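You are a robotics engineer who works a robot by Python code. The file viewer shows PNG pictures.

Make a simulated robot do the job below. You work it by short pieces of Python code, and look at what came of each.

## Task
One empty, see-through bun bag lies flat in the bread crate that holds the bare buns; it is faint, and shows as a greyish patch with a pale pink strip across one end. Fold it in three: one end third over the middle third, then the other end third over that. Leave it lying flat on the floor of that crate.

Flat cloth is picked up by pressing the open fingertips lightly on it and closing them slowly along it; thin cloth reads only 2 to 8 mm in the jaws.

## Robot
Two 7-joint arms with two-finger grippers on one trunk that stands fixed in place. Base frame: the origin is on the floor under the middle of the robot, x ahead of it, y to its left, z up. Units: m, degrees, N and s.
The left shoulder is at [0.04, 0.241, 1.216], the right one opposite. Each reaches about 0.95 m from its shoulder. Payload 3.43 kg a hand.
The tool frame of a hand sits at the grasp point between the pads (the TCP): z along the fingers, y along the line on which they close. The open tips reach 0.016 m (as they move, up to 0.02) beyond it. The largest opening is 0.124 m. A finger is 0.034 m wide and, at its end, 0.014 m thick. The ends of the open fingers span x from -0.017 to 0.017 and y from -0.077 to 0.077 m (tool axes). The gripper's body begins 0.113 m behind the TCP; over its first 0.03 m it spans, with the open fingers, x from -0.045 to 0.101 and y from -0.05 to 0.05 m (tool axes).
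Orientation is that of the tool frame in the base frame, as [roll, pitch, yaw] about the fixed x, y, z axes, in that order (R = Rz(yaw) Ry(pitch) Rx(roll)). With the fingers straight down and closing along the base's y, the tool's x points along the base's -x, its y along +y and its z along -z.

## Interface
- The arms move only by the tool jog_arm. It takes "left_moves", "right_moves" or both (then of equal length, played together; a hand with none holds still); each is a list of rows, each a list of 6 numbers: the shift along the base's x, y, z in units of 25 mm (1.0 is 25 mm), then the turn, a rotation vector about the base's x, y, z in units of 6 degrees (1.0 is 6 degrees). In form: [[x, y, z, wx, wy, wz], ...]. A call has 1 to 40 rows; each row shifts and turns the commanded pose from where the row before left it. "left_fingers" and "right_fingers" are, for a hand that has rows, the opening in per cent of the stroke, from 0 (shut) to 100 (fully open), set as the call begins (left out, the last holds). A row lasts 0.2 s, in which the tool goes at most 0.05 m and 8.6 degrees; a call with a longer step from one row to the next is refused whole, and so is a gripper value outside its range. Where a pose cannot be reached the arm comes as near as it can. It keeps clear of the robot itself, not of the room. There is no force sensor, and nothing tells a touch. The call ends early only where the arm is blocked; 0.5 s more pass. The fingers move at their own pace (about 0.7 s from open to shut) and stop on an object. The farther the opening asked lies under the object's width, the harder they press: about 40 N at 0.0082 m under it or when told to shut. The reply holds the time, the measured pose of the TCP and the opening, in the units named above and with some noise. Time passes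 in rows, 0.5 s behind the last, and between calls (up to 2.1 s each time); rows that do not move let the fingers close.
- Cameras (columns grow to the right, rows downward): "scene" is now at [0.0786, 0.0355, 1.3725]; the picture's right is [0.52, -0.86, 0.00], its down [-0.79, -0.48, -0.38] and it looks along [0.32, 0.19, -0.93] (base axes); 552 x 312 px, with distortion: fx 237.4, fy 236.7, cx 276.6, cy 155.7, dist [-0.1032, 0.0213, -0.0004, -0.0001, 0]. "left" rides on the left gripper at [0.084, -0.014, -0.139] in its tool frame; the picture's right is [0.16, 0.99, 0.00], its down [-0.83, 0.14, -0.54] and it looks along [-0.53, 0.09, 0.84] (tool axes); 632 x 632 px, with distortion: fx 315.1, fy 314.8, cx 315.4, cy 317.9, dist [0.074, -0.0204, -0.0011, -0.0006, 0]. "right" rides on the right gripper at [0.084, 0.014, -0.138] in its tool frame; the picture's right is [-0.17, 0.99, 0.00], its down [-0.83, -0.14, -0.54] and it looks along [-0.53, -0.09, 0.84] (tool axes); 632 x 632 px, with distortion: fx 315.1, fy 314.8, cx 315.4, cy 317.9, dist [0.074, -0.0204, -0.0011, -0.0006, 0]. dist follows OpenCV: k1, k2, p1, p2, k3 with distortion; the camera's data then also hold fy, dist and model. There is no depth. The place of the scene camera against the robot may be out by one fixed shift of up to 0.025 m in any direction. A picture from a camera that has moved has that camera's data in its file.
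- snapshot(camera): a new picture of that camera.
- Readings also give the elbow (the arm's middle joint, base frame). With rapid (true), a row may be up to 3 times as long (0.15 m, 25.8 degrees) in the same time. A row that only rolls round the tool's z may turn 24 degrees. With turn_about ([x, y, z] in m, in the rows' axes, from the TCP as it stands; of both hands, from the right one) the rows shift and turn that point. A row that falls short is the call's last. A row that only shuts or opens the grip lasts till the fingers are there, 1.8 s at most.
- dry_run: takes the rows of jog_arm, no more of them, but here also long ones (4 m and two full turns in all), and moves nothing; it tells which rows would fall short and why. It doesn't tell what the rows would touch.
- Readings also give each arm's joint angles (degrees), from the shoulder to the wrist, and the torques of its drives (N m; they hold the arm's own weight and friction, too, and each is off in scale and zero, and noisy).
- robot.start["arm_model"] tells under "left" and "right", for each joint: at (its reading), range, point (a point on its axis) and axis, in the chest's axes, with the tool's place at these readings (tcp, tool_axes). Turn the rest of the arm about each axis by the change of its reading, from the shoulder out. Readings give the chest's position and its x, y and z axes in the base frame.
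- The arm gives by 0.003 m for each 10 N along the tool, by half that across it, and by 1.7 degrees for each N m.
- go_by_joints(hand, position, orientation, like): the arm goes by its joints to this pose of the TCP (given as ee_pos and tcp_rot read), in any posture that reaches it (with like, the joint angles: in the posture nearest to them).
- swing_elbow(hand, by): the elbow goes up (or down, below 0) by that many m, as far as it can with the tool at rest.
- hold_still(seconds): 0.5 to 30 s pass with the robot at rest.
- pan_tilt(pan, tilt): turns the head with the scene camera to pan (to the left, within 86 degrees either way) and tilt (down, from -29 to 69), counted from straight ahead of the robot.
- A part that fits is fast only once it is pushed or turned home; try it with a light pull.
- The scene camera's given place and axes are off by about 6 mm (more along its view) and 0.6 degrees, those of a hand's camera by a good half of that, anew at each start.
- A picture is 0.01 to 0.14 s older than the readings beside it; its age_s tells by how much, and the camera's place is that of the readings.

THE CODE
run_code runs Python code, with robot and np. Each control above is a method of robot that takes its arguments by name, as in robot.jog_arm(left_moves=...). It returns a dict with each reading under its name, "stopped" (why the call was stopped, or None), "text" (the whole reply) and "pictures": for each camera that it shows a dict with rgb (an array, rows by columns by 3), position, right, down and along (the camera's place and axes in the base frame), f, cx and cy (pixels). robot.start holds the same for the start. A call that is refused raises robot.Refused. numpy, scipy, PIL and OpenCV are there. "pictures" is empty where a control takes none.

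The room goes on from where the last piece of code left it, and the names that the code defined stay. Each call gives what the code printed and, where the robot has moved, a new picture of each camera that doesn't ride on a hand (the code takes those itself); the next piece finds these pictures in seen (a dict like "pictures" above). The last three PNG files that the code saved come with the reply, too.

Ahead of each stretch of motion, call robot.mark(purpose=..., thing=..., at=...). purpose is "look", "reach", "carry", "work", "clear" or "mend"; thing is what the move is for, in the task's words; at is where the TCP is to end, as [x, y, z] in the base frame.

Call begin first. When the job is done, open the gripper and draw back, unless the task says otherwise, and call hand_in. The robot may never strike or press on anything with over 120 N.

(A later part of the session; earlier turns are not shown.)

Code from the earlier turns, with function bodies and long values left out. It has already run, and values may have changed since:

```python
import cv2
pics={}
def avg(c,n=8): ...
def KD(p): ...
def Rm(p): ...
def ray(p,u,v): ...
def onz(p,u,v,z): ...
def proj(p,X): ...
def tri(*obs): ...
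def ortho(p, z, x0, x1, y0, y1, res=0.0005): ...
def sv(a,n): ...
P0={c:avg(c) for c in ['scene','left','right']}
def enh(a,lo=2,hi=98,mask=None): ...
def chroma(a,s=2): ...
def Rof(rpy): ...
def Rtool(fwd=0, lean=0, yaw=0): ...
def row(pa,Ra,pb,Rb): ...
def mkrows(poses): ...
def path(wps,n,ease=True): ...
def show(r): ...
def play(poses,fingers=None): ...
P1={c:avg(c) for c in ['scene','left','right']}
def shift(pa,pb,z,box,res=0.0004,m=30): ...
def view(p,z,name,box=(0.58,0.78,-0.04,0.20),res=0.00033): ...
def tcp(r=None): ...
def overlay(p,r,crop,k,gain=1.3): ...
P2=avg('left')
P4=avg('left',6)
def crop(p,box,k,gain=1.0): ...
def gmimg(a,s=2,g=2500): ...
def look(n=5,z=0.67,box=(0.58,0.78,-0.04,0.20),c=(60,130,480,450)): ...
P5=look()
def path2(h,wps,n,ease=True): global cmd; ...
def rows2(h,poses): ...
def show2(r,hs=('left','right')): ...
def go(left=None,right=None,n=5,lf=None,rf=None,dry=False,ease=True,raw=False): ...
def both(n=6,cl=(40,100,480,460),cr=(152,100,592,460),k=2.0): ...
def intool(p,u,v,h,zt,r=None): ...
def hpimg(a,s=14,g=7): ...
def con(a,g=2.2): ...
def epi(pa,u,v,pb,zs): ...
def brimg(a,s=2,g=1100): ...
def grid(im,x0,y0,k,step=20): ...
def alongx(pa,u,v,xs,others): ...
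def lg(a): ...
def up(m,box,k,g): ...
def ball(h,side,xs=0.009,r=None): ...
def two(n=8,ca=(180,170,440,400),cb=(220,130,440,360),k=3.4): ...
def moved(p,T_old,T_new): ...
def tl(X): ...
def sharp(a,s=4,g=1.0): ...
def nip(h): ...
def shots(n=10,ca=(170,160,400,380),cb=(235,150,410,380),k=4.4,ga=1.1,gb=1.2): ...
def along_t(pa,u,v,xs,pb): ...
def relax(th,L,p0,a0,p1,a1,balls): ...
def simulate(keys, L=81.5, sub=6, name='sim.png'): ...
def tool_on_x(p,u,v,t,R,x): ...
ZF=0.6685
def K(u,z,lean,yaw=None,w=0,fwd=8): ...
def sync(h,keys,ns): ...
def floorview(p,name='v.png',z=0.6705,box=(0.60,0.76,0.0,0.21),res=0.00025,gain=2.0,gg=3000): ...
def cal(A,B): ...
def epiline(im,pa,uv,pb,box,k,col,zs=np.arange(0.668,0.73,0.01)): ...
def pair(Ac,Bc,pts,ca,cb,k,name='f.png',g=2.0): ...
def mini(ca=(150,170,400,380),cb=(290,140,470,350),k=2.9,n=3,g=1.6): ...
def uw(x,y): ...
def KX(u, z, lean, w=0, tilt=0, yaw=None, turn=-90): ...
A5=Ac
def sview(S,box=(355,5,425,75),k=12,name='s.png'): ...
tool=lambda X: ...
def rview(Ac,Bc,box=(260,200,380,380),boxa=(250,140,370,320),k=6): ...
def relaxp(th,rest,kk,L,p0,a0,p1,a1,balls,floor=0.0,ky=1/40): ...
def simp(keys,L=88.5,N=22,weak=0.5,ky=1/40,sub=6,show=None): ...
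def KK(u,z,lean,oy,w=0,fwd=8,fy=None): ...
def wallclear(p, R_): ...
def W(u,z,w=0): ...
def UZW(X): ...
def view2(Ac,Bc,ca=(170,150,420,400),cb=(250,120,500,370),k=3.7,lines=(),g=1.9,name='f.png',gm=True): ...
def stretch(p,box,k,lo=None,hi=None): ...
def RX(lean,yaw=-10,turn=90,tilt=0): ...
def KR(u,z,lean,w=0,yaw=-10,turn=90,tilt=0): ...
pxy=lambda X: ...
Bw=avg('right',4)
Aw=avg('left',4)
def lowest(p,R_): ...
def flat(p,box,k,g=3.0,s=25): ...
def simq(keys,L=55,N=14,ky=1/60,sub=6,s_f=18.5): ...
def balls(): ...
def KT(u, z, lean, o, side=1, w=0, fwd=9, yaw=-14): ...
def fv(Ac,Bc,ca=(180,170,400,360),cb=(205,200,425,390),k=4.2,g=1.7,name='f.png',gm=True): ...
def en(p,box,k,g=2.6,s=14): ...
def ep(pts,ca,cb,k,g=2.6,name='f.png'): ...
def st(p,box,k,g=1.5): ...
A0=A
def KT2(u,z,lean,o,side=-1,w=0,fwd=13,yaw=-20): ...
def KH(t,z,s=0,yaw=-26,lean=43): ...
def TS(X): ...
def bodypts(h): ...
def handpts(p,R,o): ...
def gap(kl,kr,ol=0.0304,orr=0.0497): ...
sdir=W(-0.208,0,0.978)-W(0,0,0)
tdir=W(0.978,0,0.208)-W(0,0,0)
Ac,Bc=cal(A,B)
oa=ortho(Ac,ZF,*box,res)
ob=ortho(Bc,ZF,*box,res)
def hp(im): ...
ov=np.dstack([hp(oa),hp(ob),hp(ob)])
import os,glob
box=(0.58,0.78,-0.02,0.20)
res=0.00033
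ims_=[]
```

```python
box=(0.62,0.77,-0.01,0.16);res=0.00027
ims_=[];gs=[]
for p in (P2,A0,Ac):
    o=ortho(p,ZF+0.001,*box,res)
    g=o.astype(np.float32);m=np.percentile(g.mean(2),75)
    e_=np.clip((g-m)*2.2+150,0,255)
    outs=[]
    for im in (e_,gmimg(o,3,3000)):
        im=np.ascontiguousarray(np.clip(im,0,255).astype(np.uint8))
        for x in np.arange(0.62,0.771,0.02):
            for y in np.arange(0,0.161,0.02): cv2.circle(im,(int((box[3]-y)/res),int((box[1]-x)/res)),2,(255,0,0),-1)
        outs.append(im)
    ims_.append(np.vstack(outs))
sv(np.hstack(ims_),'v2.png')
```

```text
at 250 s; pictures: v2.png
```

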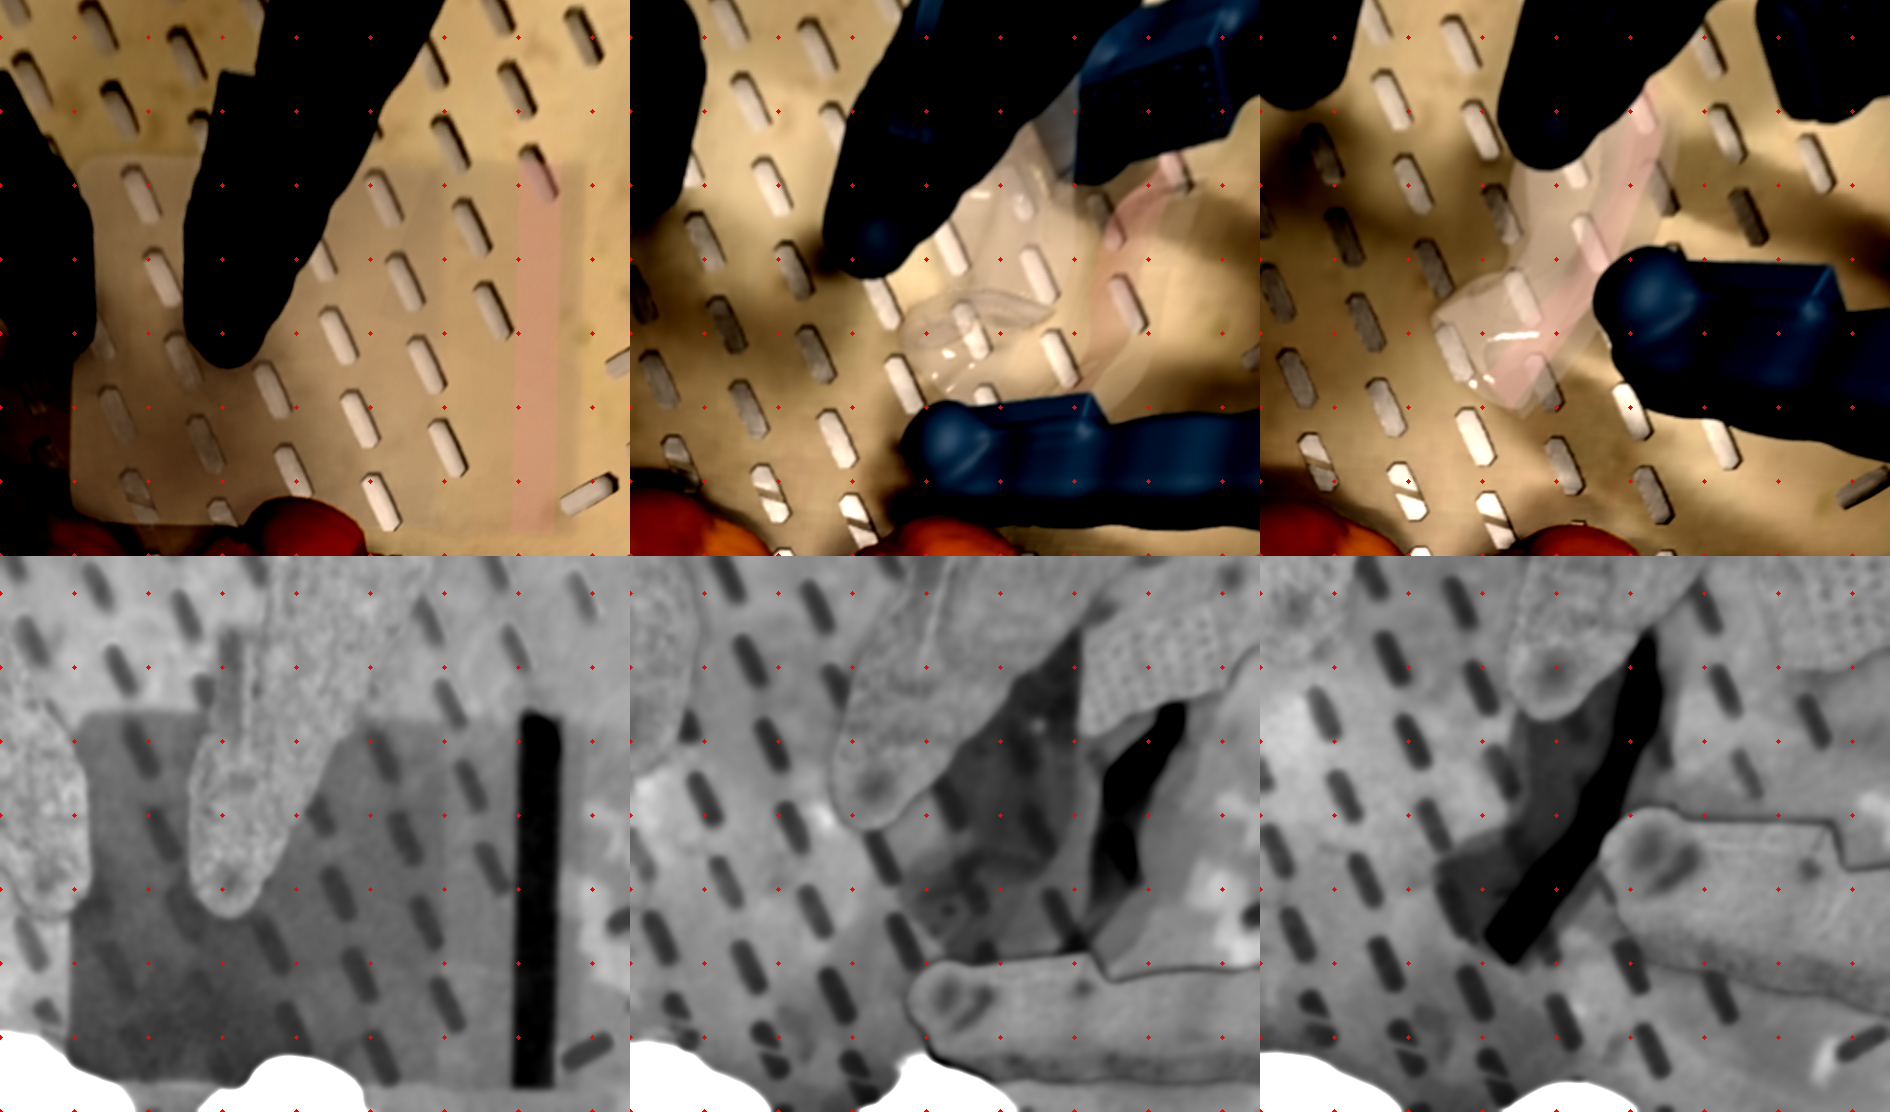

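View /workdir/runs/start0/f0.png

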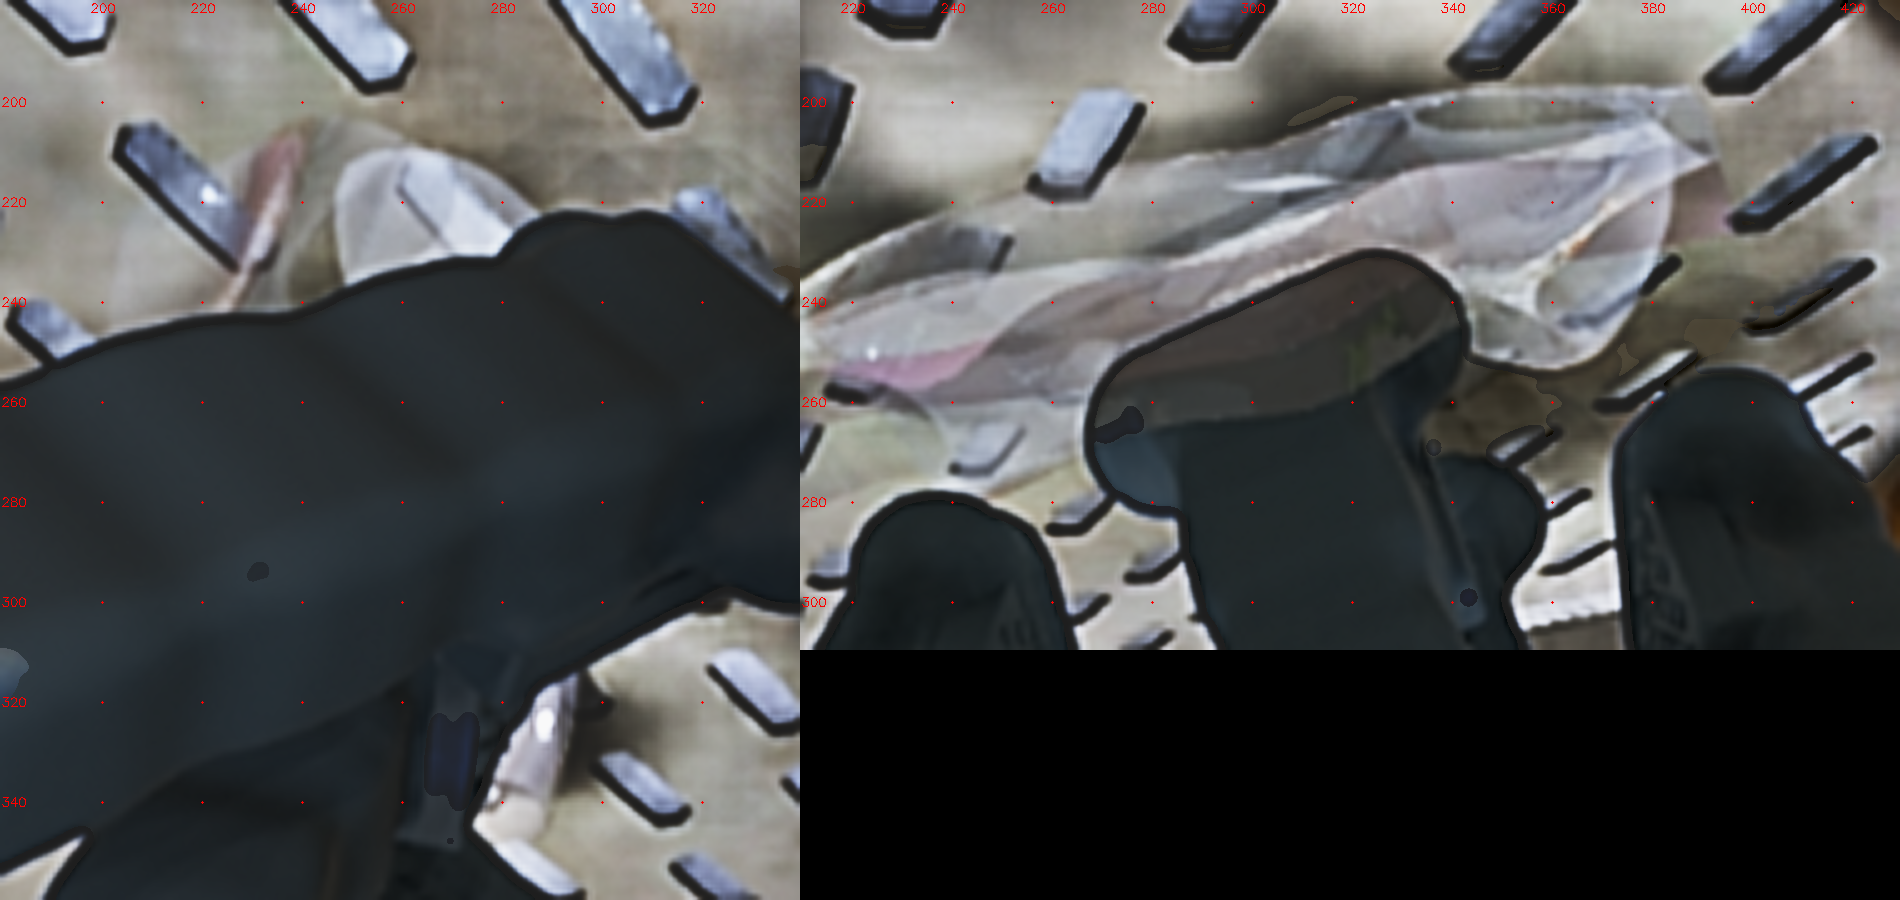

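View /workdir/runs/start0/f1.png

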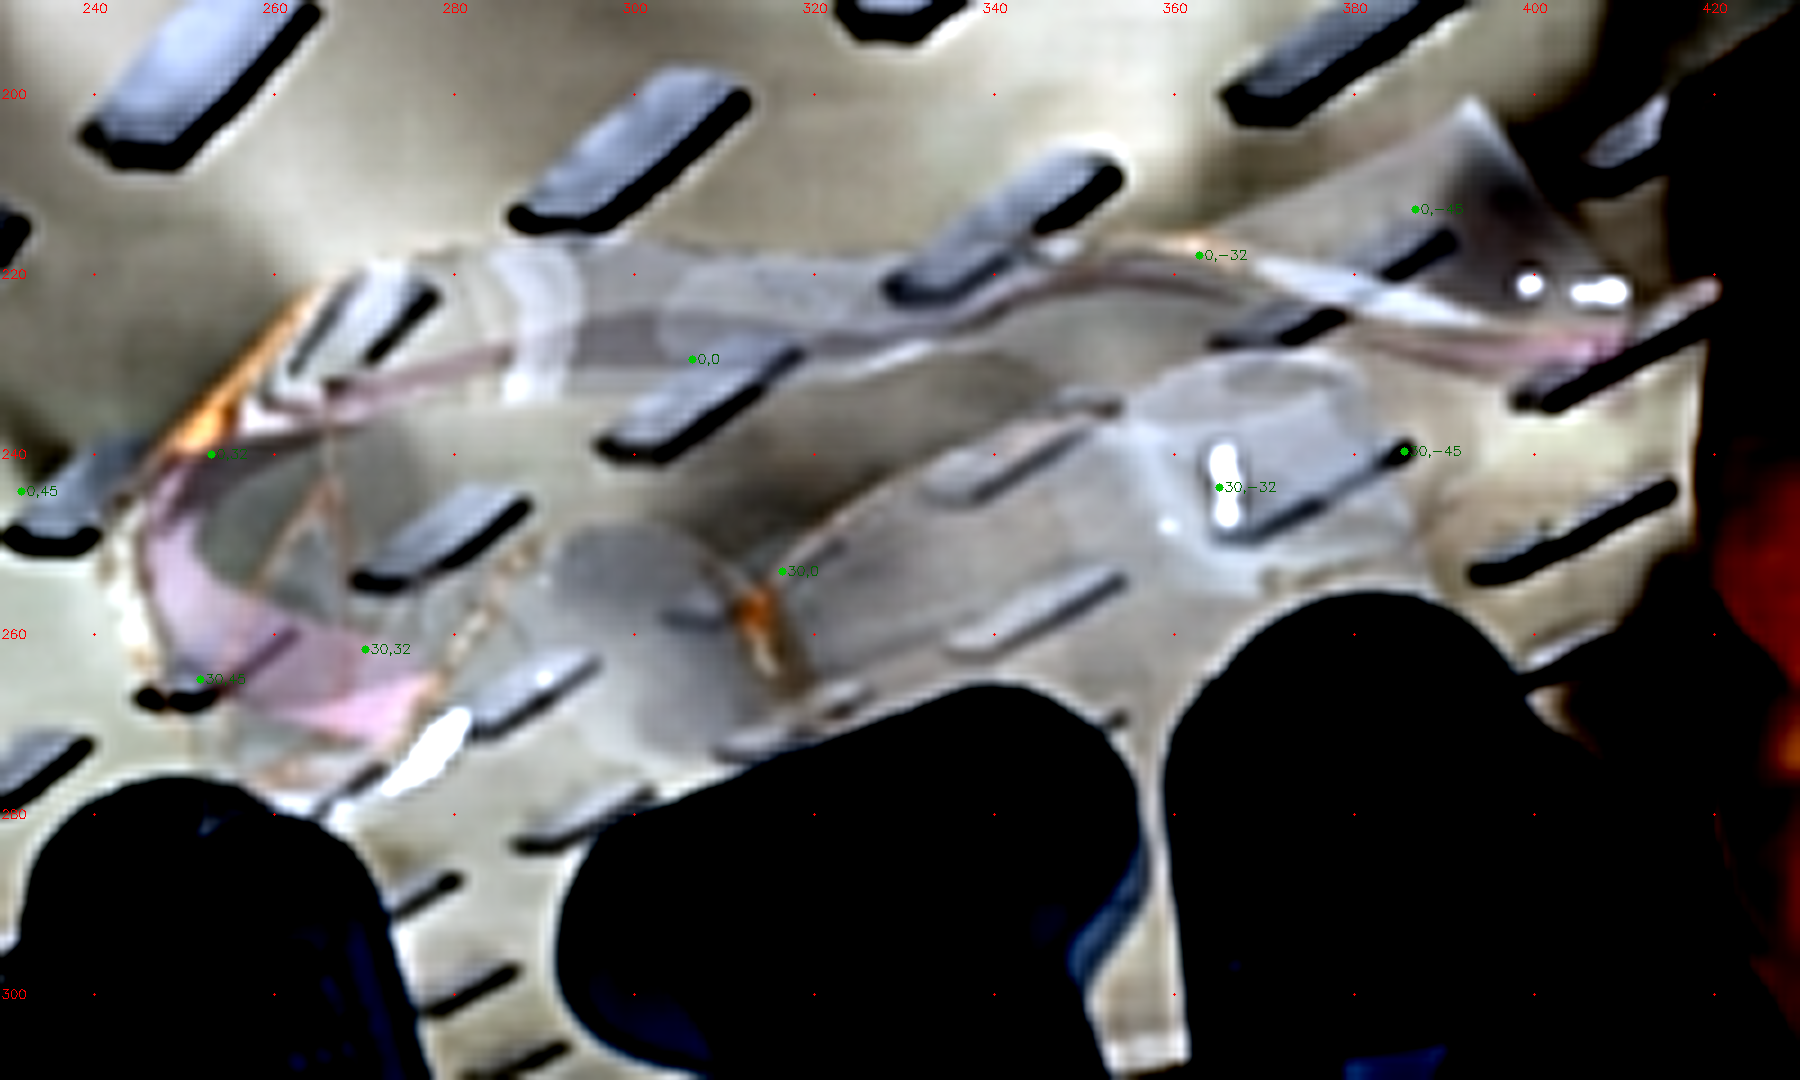

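View /workdir/runs/start0/sim.png

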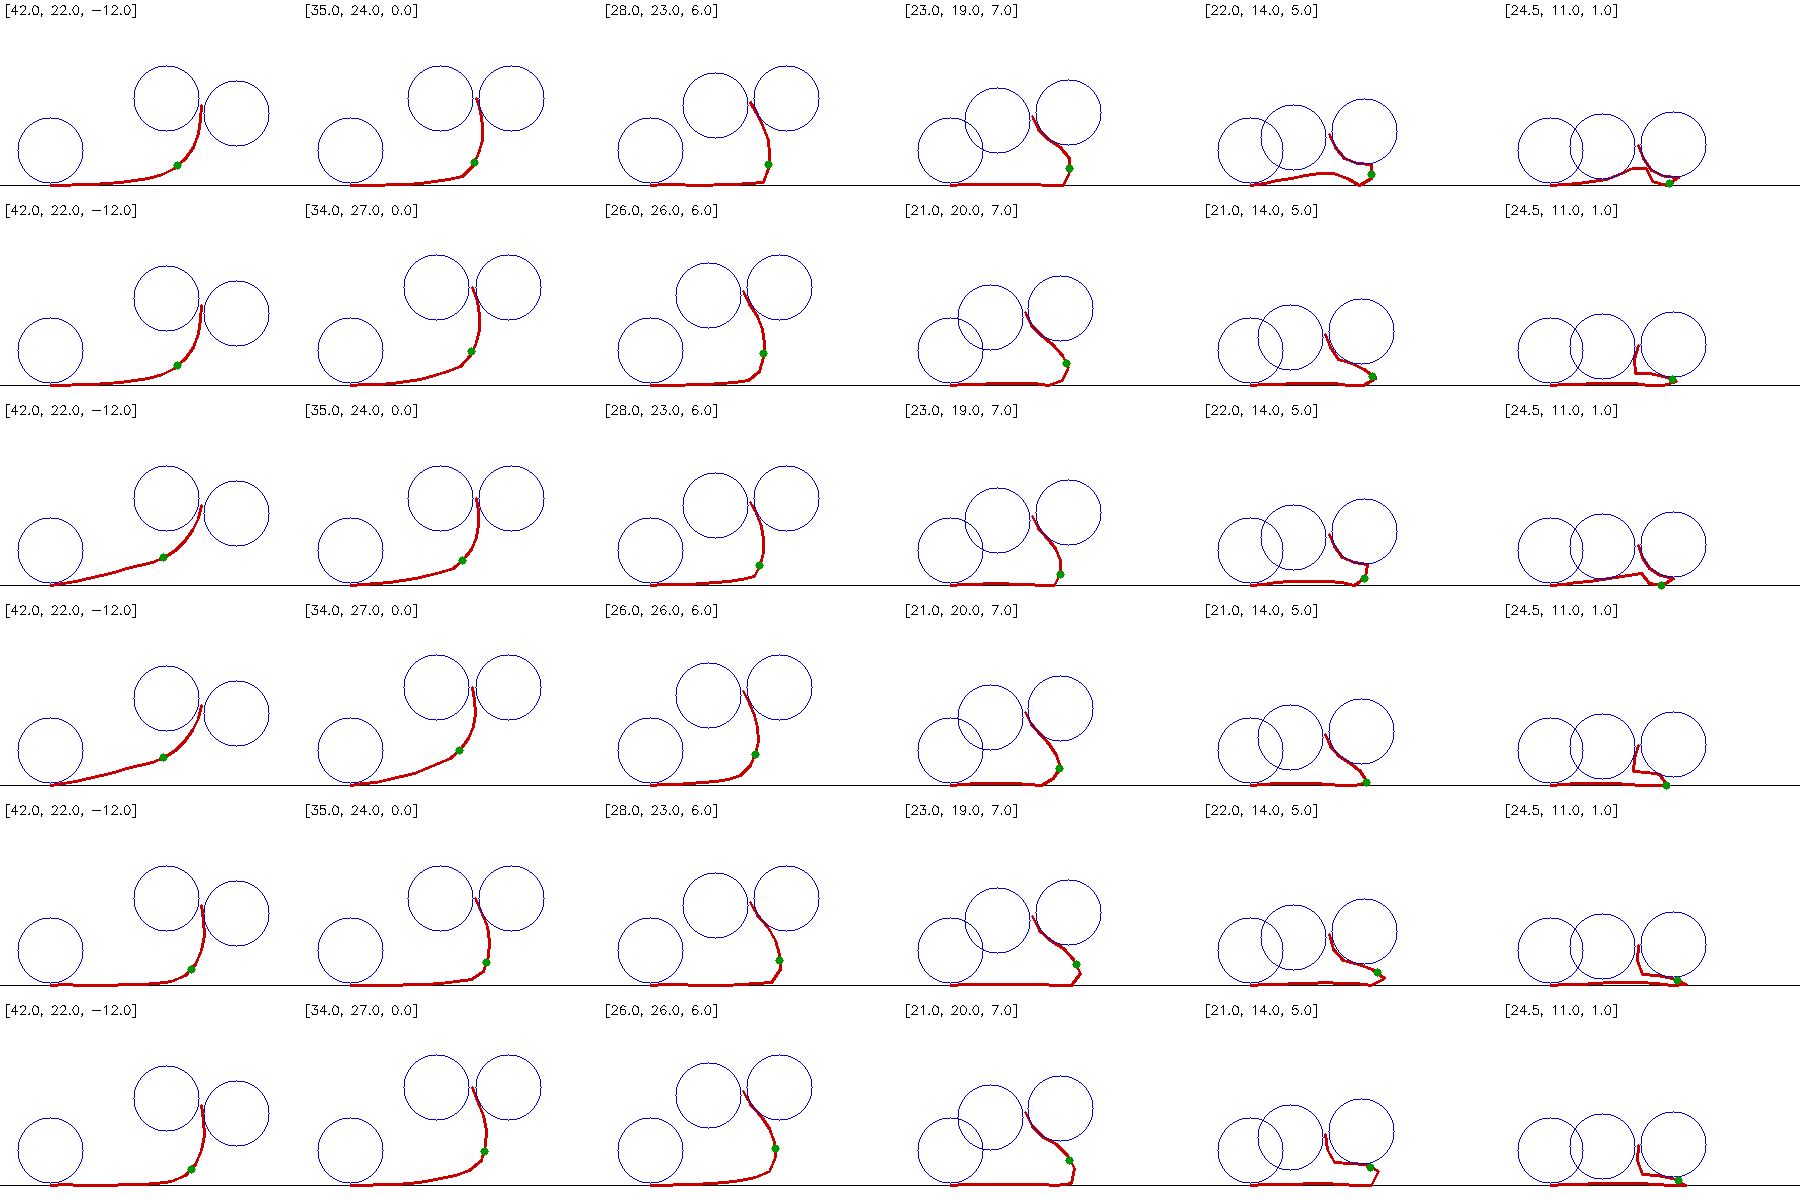

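View /workdir/runs/start0/s.png

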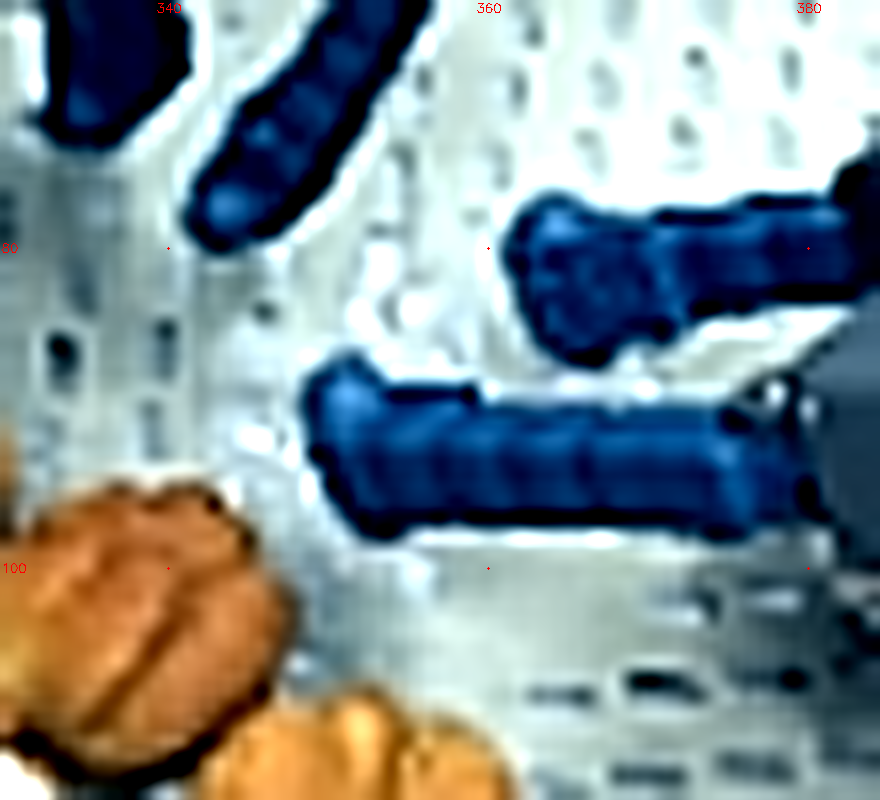

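```python
def orthoTS(p,z,t0,t1,s0,s1,res=0.2):
    T,S_=np.meshgrid(np.arange(t0,t1,res),np.arange(s1,s0,-res))
    O=W(-3.5,z,19);X=O+T[...,None]*tdir+S_[...,None]*sdir
    uv=proj(p,X).astype(np.float32)
    return cv2.remap(p['rgb'].astype(np.float32),uv[...,0],uv[...,1],cv2.INTER_CUBIC)[:,::-1]
# flat bag profile along y
box=(0.655,0.70,-0.02,0.16);o=ortho(P2,ZF+0.001,*box,0.0005)
def samp(p,X,r=2):
    u,v=np.round(proj(p,np.array(X))).astype(int);c=np.median(p['rgb'][v-r:v+r+1,u-r:u+r+1].reshape(-1,3).astype(float),0);return c
def desc(c): y=c.mean();return '%s  y=%.0f  b-r=%.3f gm=%.4f'%(c.round(0),y,(c[2]-c[0])/y,(c[1]-(c[0]+c[2])/2)/y)
for nm,X in [('floor',(0.735,0.075,ZF)),('floor',(0.70,-0.005,ZF)),('floor',(0.733,0.03,ZF)),('body',(0.72,0.066,ZF)),('body',(0.685,0.045,ZF)),('body',(0.645,0.05,ZF)),('lip',(0.72,0.025,ZF)),('lip',(0.66,0.027,ZF)),('lip',(0.68,0.006,ZF))]: print(nm,desc(samp(P2,X,3)))
print()
def sp(p,u,v,r=1): return np.median(p['rgb'][v-r:v+r+1,u-r:u+r+1].reshape(-1,3).astype(float),0)
for nm,uv in [('floor',(218,236)),('floor',(215,255)),('floor',(295,235)),('floor',(275,148)),('floor',(318,190)),('hinge',(230,243)),('hinge',(229,268)),('hinge',(248,185)),('grey',(250,252)),('grey',(280,184)),('grey',(259,217)),('light',(265,243)),('light',(272,250)),('light',(266,226)),('light',(292,203)),('light',(283,198)),('heel',(283,255)),('side',(287,172)),('side',(283,165))]: print(nm,uv,desc(sp(Ac,*uv)))
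```

```text
floor [47. 54. 59.]  y=53  b-r=0.225 gm=0.0305
floor [190. 171. 142.]  y=167  b-r=-0.284 gm=0.0287
floor [189. 173. 146.]  y=169  b-r=-0.254 gm=0.0295
body [145. 135. 120.]  y=133  b-r=-0.185 gm=0.0145
body [172. 156. 137.]  y=155  b-r=-0.226 gm=0.0097
body [176. 160. 141.]  y=159  b-r=-0.222 gm=0.0098
lip [178. 161. 138.]  y=159  b-r=-0.247 gm=0.0165
lip [180. 162. 140.]  y=161  b-r=-0.249 gm=0.0132
lip [178. 161. 136.]  y=158  b-r=-0.263 gm=0.0237

floor (218, 236) [178. 160. 138.]  y=159  b-r=-0.254 gm=0.0169
floor (215, 255) [135. 120.  98.]  y=118  b-r=-0.311 gm=0.0267
floor (295, 235) [121. 108.  88.]  y=106  b-r=-0.311 gm=0.0320
floor (275, 148) [163. 146. 124.]  y=144  b-r=-0.271 gm=0.0158
floor (318, 190) [144. 129. 107.]  y=126  b-r=-0.294 gm=0.0248
hinge (230, 243) [174. 159. 140.]  y=157  b-r=-0.217 gm=0.0113
hinge (229, 268) [148. 135. 118.]  y=133  b-r=-0.225 gm=0.0145
hinge (248, 185) [168. 153. 136.]  y=152  b-r=-0.213 gm=0.0068
grey (250, 252) [167. 153. 139.]  y=153  b-r=-0.182 gm=-0.0019
grey (280, 184) [172. 158. 144.]  y=158  b-r=-0.175 gm=-0.0041
grey (259, 217) [163. 149. 137.]  y=150  b-r=-0.176 gm=-0.0093
light (265, 243) [170. 156. 141.]  y=156  b-r=-0.186 gm=0.0025
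light (272, 250) [164. 150. 136.]  y=150  b-r=-0.183 gm=0.0012
light (266, 226) [162. 149. 136.]  y=149  b-r=-0.178 gm=0.0007
light (292, 203) [162. 148. 135.]  y=148  b-r=-0.184 gm=0.0005
light (283, 198) [168. 154. 140.]  y=154  b-r=-0.181 gm=-0.0009
heel (283, 255) [144. 131. 116.]  y=130  b-r=-0.219 gm=0.0074
side (287, 172) [161. 146. 131.]  y=146  b-r=-0.208 gm=0.0027
side (283, 165) [163. 148. 131.]  y=147  b-r=-0.215 gm=0.0053
at 250 s; pictures: none, as the robot has not moved
```

```python
A=avg('left',40);B=avg('right',30);Ac,Bc=cal(A,B);Aend,Bend=Ac,Bc
def lay(p,box,k,lo=None,hi=None,s=0.6):
    c=crop(p,box,k).astype(np.float32);c=cv2.GaussianBlur(c,(0,0),s*k)
    y=c.mean(2);v=(c[...,0]+0.5*c[...,1]-1.5*c[...,2])/np.maximum(y,20)
    m=y>0.6*np.percentile(y,70)
    lo=np.percentile(v[m],3) if lo is None else lo;hi=np.percentile(v[m],97) if hi is None else hi
    im=cv2.applyColorMap(np.clip((v-lo)/(hi-lo)*255,0,255).astype(np.uint8),cv2.COLORMAP_TURBO)[...,::-1].copy();im[~m]=0
    print(lo,hi);return grid(im.astype(np.float32),*box[:2],k)
uv=proj(A0,np.array([0.695,0.065,ZF]));print(uv)
b0=(int(uv[0])-75,int(uv[1])-85,int(uv[0])+75,int(uv[1])+75)
sv(np.hstack([lay(Ac,(210,140,325,300),7),lay(A0,b0,7)]),'a.png')
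sv(np.hstack([en(Ac,(210,140,325,300),7,4.5,6),en(A0,b0,7,4.5,6)]),'b.png')
```

```text
[227.86156694 260.47574843]
0.16015135 0.40981513
-0.3216537 0.3996783
at 250 s; pictures: a.png, b.png
```

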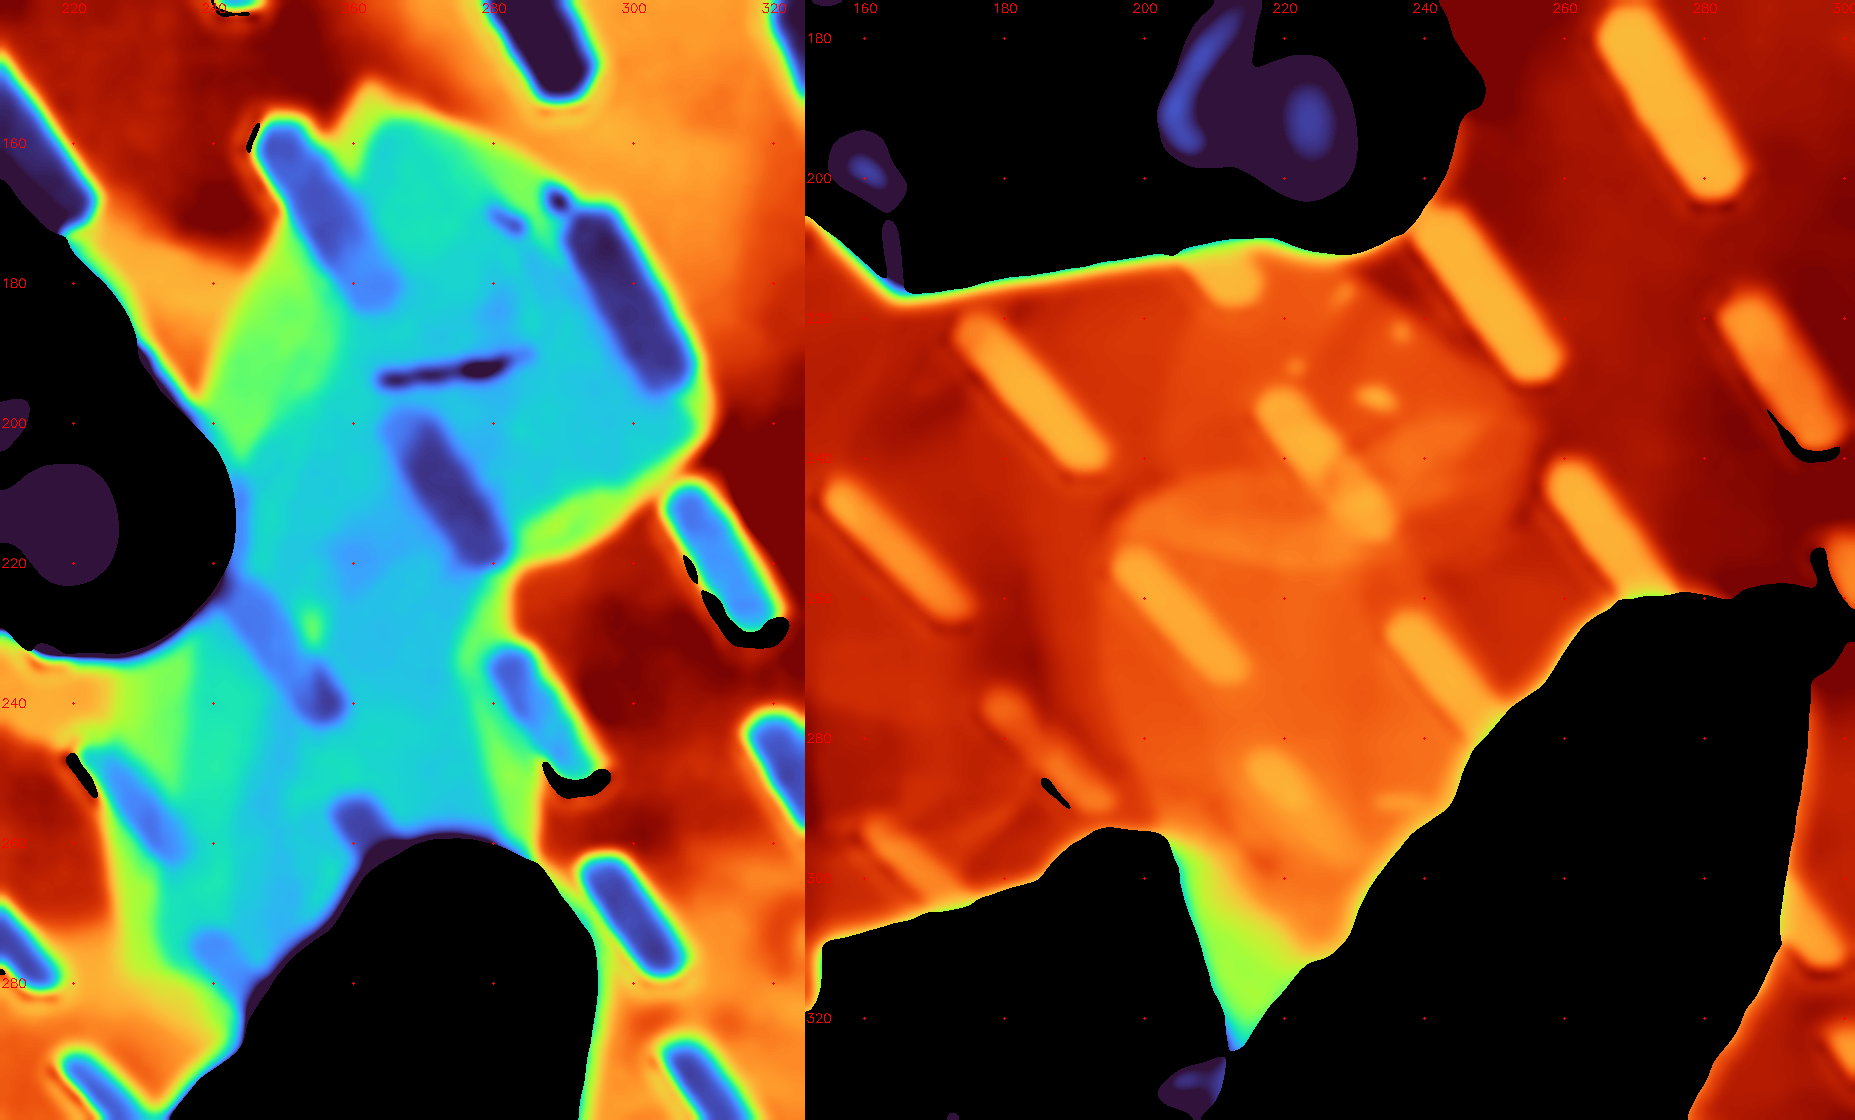

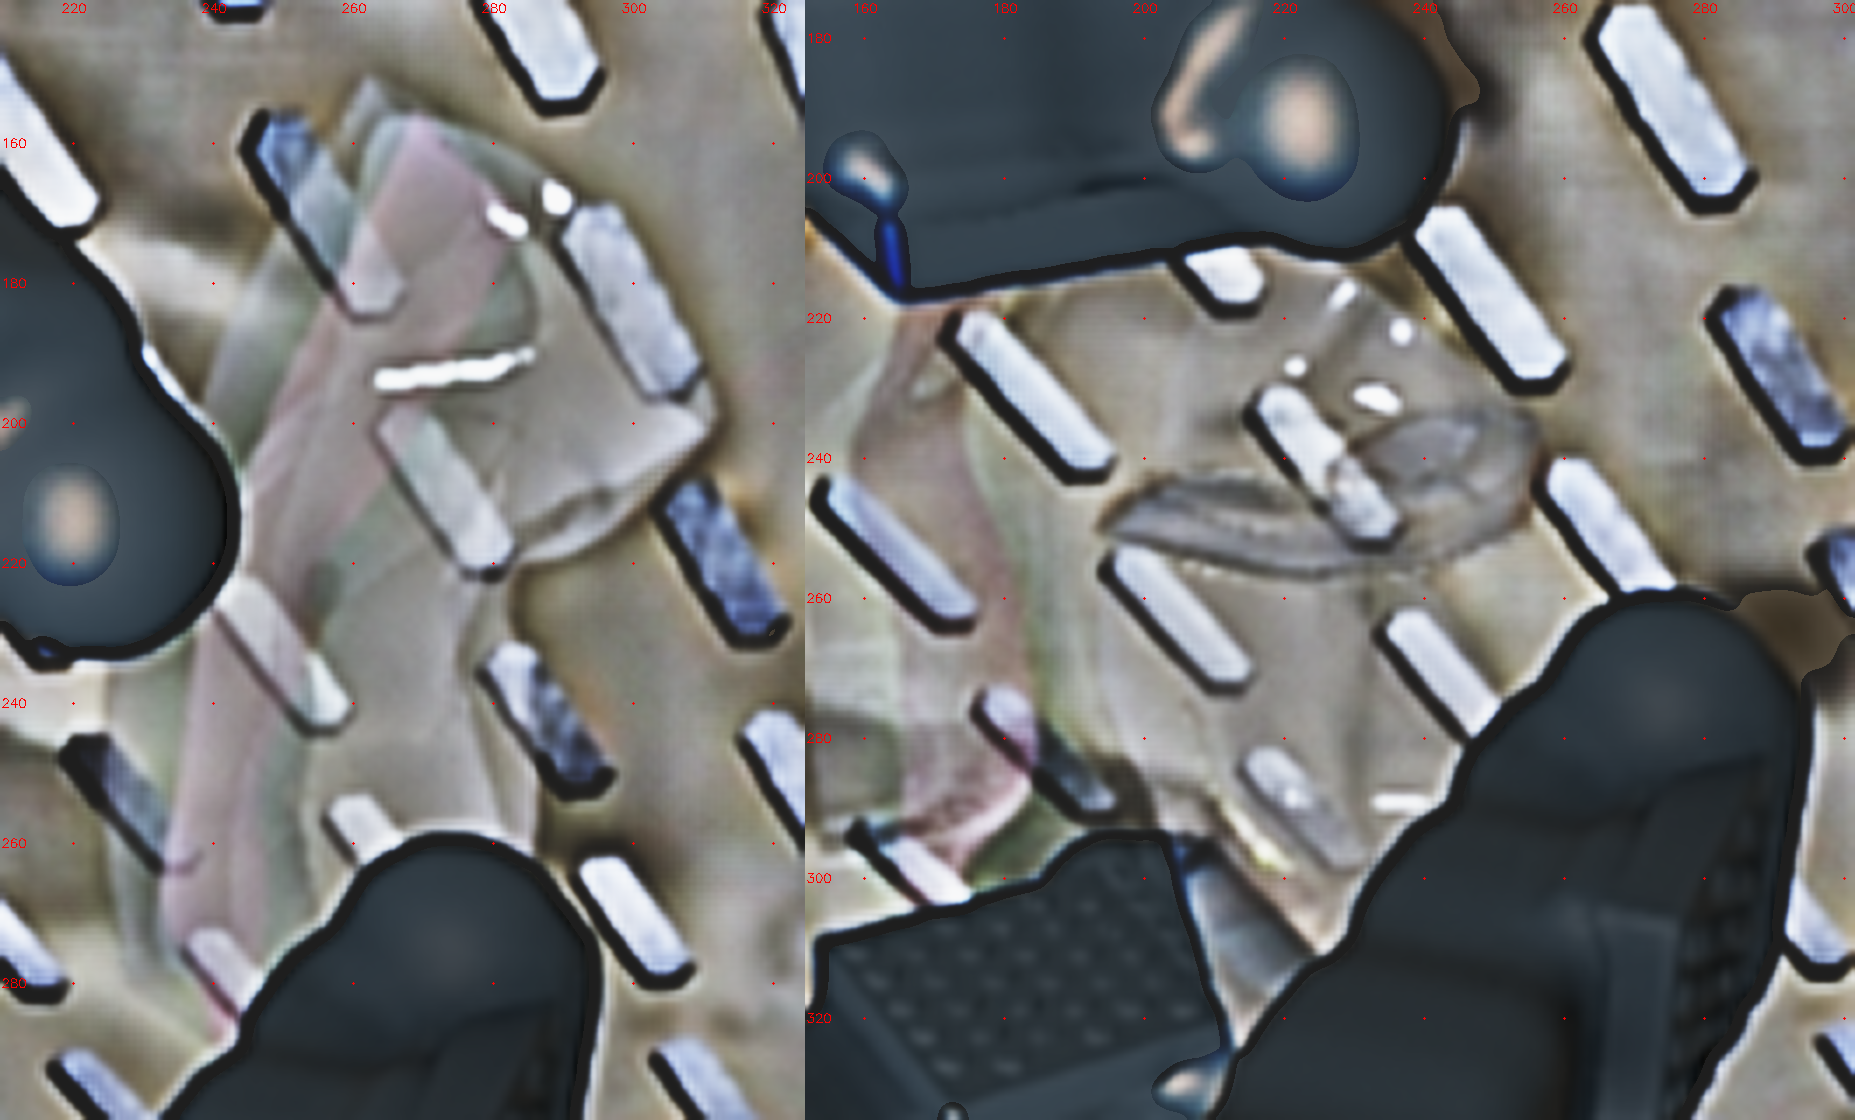

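```python
def slotpatch(p,c,ang=np.radians(23.5),L=13,Wd=9,res=0.2):
    a=np.array([np.cos(ang),np.sin(ang),0]);b=np.array([-np.sin(ang),np.cos(ang),0])
    I,J=np.meshgrid(np.arange(L,-L,-res),np.arange(Wd,-Wd,-res),indexing='ij')
    X=np.array([c[0],c[1],ZF])+I[...,None]*a/1000+J[...,None]*b/1000
    uv=proj(p,X).astype(np.float32);return cv2.remap(p['rgb'].astype(np.float32),uv[...,0],uv[...,1],cv2.INTER_CUBIC)
def rep(p,nm,uv,rows=(45,85)):
    c=onz(p,*uv,ZF);q=slotpatch(p,c);pr_=q[rows[0]:rows[1]].mean(0);y=pr_.mean(1)
    l=y[12:22].mean();r_=y[68:78].mean();cen=pr_[42:50].mean(0)
    out=np.r_[pr_[12:22],pr_[68:78]].mean(0)
    print('%-14s'%nm,c[:2].round(3),'floor %.0f %.0f centre %.0f minL %.0f minR %.0f | R-B out %.1f in %.1f diff %.1f'%(l,r_,cen.mean(),y[22:42].min(),y[50:68].min(),out[0]-out[2],cen[0]-cen[2],(out[0]-out[2])-(cen[0]-cen[2])))
    return np.clip((q-150)*2.5+140,0,255)
row=[rep(Ac,n_,uv) for n_,uv in [('bare',(286,144)),('bare',(214,160)),('bare',(313,219)),('bare',(300,270)),('bare',(339,195)),('light',(273,210)),('light/side',(300,182)),('heel',(288,242)),('pinkgrey',(249,233)),('hinge/pink',(255,170)),('hinge',(228,254)),('light far',(263,261))]]
print()
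row2=[]
for n_,px in [('bare',(450,143)),('bare',(397,62)),('body',(384,197)),('body',(402,281)),('body',(338,335)),('body',(425,365)),('body',(360,418)),('lip',(472,226)),('lip',(494,310)),('lip/body',(447,447)),('body',(380,502)),('body',(272,388))]:
    X=np.array([0.77-px[1]*0.00027,0.16-px[0]*0.00027,ZF]);row2.append(rep(P2,n_,proj(P2,X)))
sv(cv2.resize(np.vstack([np.hstack(row),np.hstack(row2)]),None,fx=1.7,fy=1.7),'a.png')
```

```text
bare           [0.655 0.103] floor 156 147 centre 189 minL 155 minR 123 | R-B out 40.1 in 23.6 diff 16.5
bare           [0.66  0.061] floor 119 63 centre 187 minL 120 minR 69 | R-B out 18.1 in 25.0 diff -6.9
bare           [0.697 0.113] floor 108 108 centre 105 minL 104 minR 84 | R-B out 34.0 in 17.2 diff 16.8
bare           [0.735 0.1  ] floor 130 96 centre 164 minL 128 minR 101 | R-B out 27.5 in 23.3 diff 4.3
bare           [0.683 0.13 ] floor 112 115 centre 108 minL 108 minR 94 | R-B out 35.2 in 17.5 diff 17.7
light          [0.69  0.089] floor 156 154 centre 169 minL 157 minR 149 | R-B out 27.8 in 23.8 diff 4.0
light/side     [0.675 0.108] floor 139 154 centre 164 minL 138 minR 143 | R-B out 32.6 in 22.5 diff 10.1
heel           [0.712 0.095] floor 105 131 centre 111 minL 106 minR 111 | R-B out 30.5 in 18.9 diff 11.5
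pinkgrey       [0.705 0.07 ] floor 145 159 centre 165 minL 145 minR 149 | R-B out 30.3 in 28.2 diff 2.1
hinge/pink     [0.667 0.083] floor 145 128 centre 138 minL 141 minR 108 | R-B out 32.0 in 20.7 diff 11.3
hinge          [0.719 0.052] floor 156 120 centre 132 minL 135 minR 101 | R-B out 33.3 in 21.5 diff 11.8
light far      [0.726 0.075] floor 118 146 centre 132 minL 117 minR 120 | R-B out 19.4 in 10.6 diff 8.7

bare           [0.731 0.038] floor 160 168 centre 152 minL 156 minR 92 | R-B out 40.5 in 23.4 diff 17.1
bare           [0.753 0.053] floor 48 104 centre 54 minL 48 minR 59 | R-B out 4.8 in -2.1 diff 6.8
body           [0.717 0.056] floor 148 150 centre 157 minL 148 minR 117 | R-B out 32.4 in 24.1 diff 8.3
body           [0.694 0.051] floor 155 149 centre 167 minL 154 minR 117 | R-B out 33.6 in 23.6 diff 10.0
body           [0.68  0.069] floor 152 157 centre 176 minL 152 minR 124 | R-B out 34.7 in 25.0 diff 9.7
body           [0.671 0.045] floor 158 161 centre 176 minL 157 minR 119 | R-B out 36.8 in 25.2 diff 11.6
body           [0.657 0.063] floor 149 158 centre 181 minL 151 minR 123 | R-B out 33.6 in 24.9 diff 8.7
lip            [0.709 0.033] floor 157 159 centre 157 minL 157 minR 102 | R-B out 38.3 in 23.0 diff 15.3
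lip            [0.686 0.027] floor 160 160 centre 160 minL 159 minR 102 | R-B out 39.4 in 22.8 diff 16.6
lip/body       [0.649 0.039] floor 159 164 centre 182 minL 159 minR 105 | R-B out 37.2 in 24.5 diff 12.7
body           [0.634 0.057] floor 150 156 centre 192 minL 150 minR 119 | R-B out 32.5 in 25.1 diff 7.4
body           [0.665 0.087] floor 123 138 centre 150 minL 124 minR 117 | R-B out 29.1 in 22.1 diff 6.9
at 250 s; pictures: a.png
```

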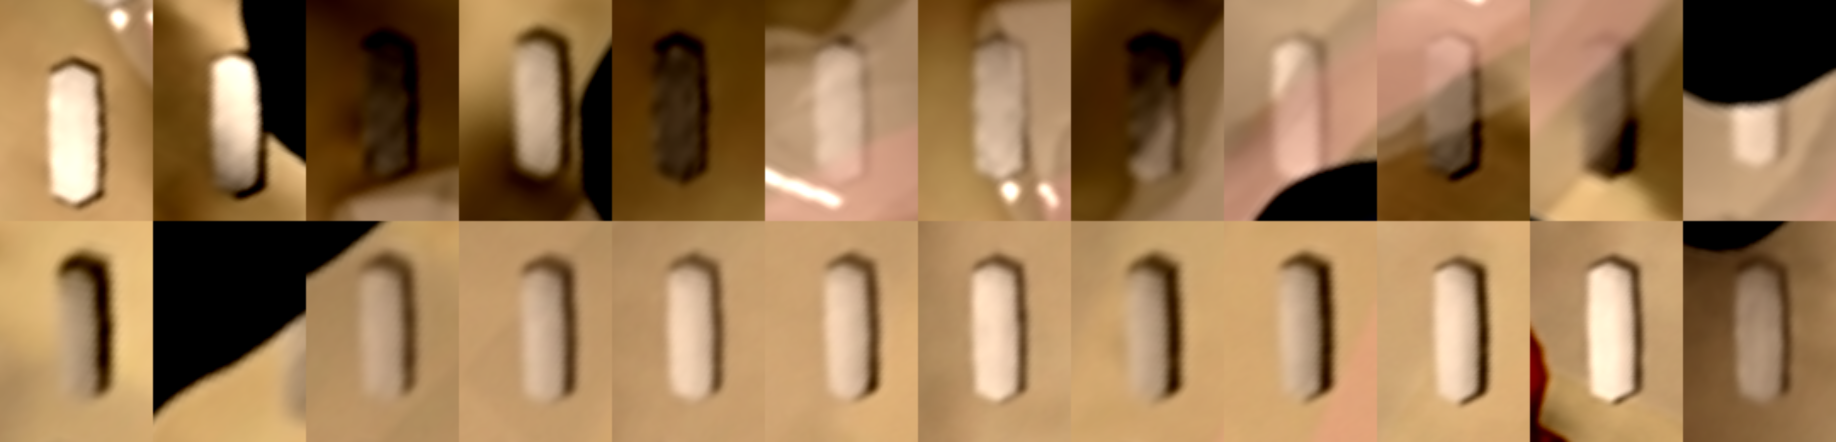

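```python
def E(p,box,k): return en(p,box,k,3.0,10)
r1=np.hstack([E(P4,(110,150,450,400),2.7),E(P5,(110,150,450,400),2.7)])
r2=np.hstack([E(Aw,(110,150,450,400),2.7),E(Bw,(150,130,490,380),2.7)])
sv(np.vstack([r1,r2]),'a.png')
for nm in ('c','r','l','o'): print(nm,cv2.imread(nm+'.png').shape)
```

```text
c (1000, 1500, 3)
r (1320, 990, 3)
l (1080, 1200, 3)
o (650, 1600, 3)
at 250 s; pictures: a.png
```

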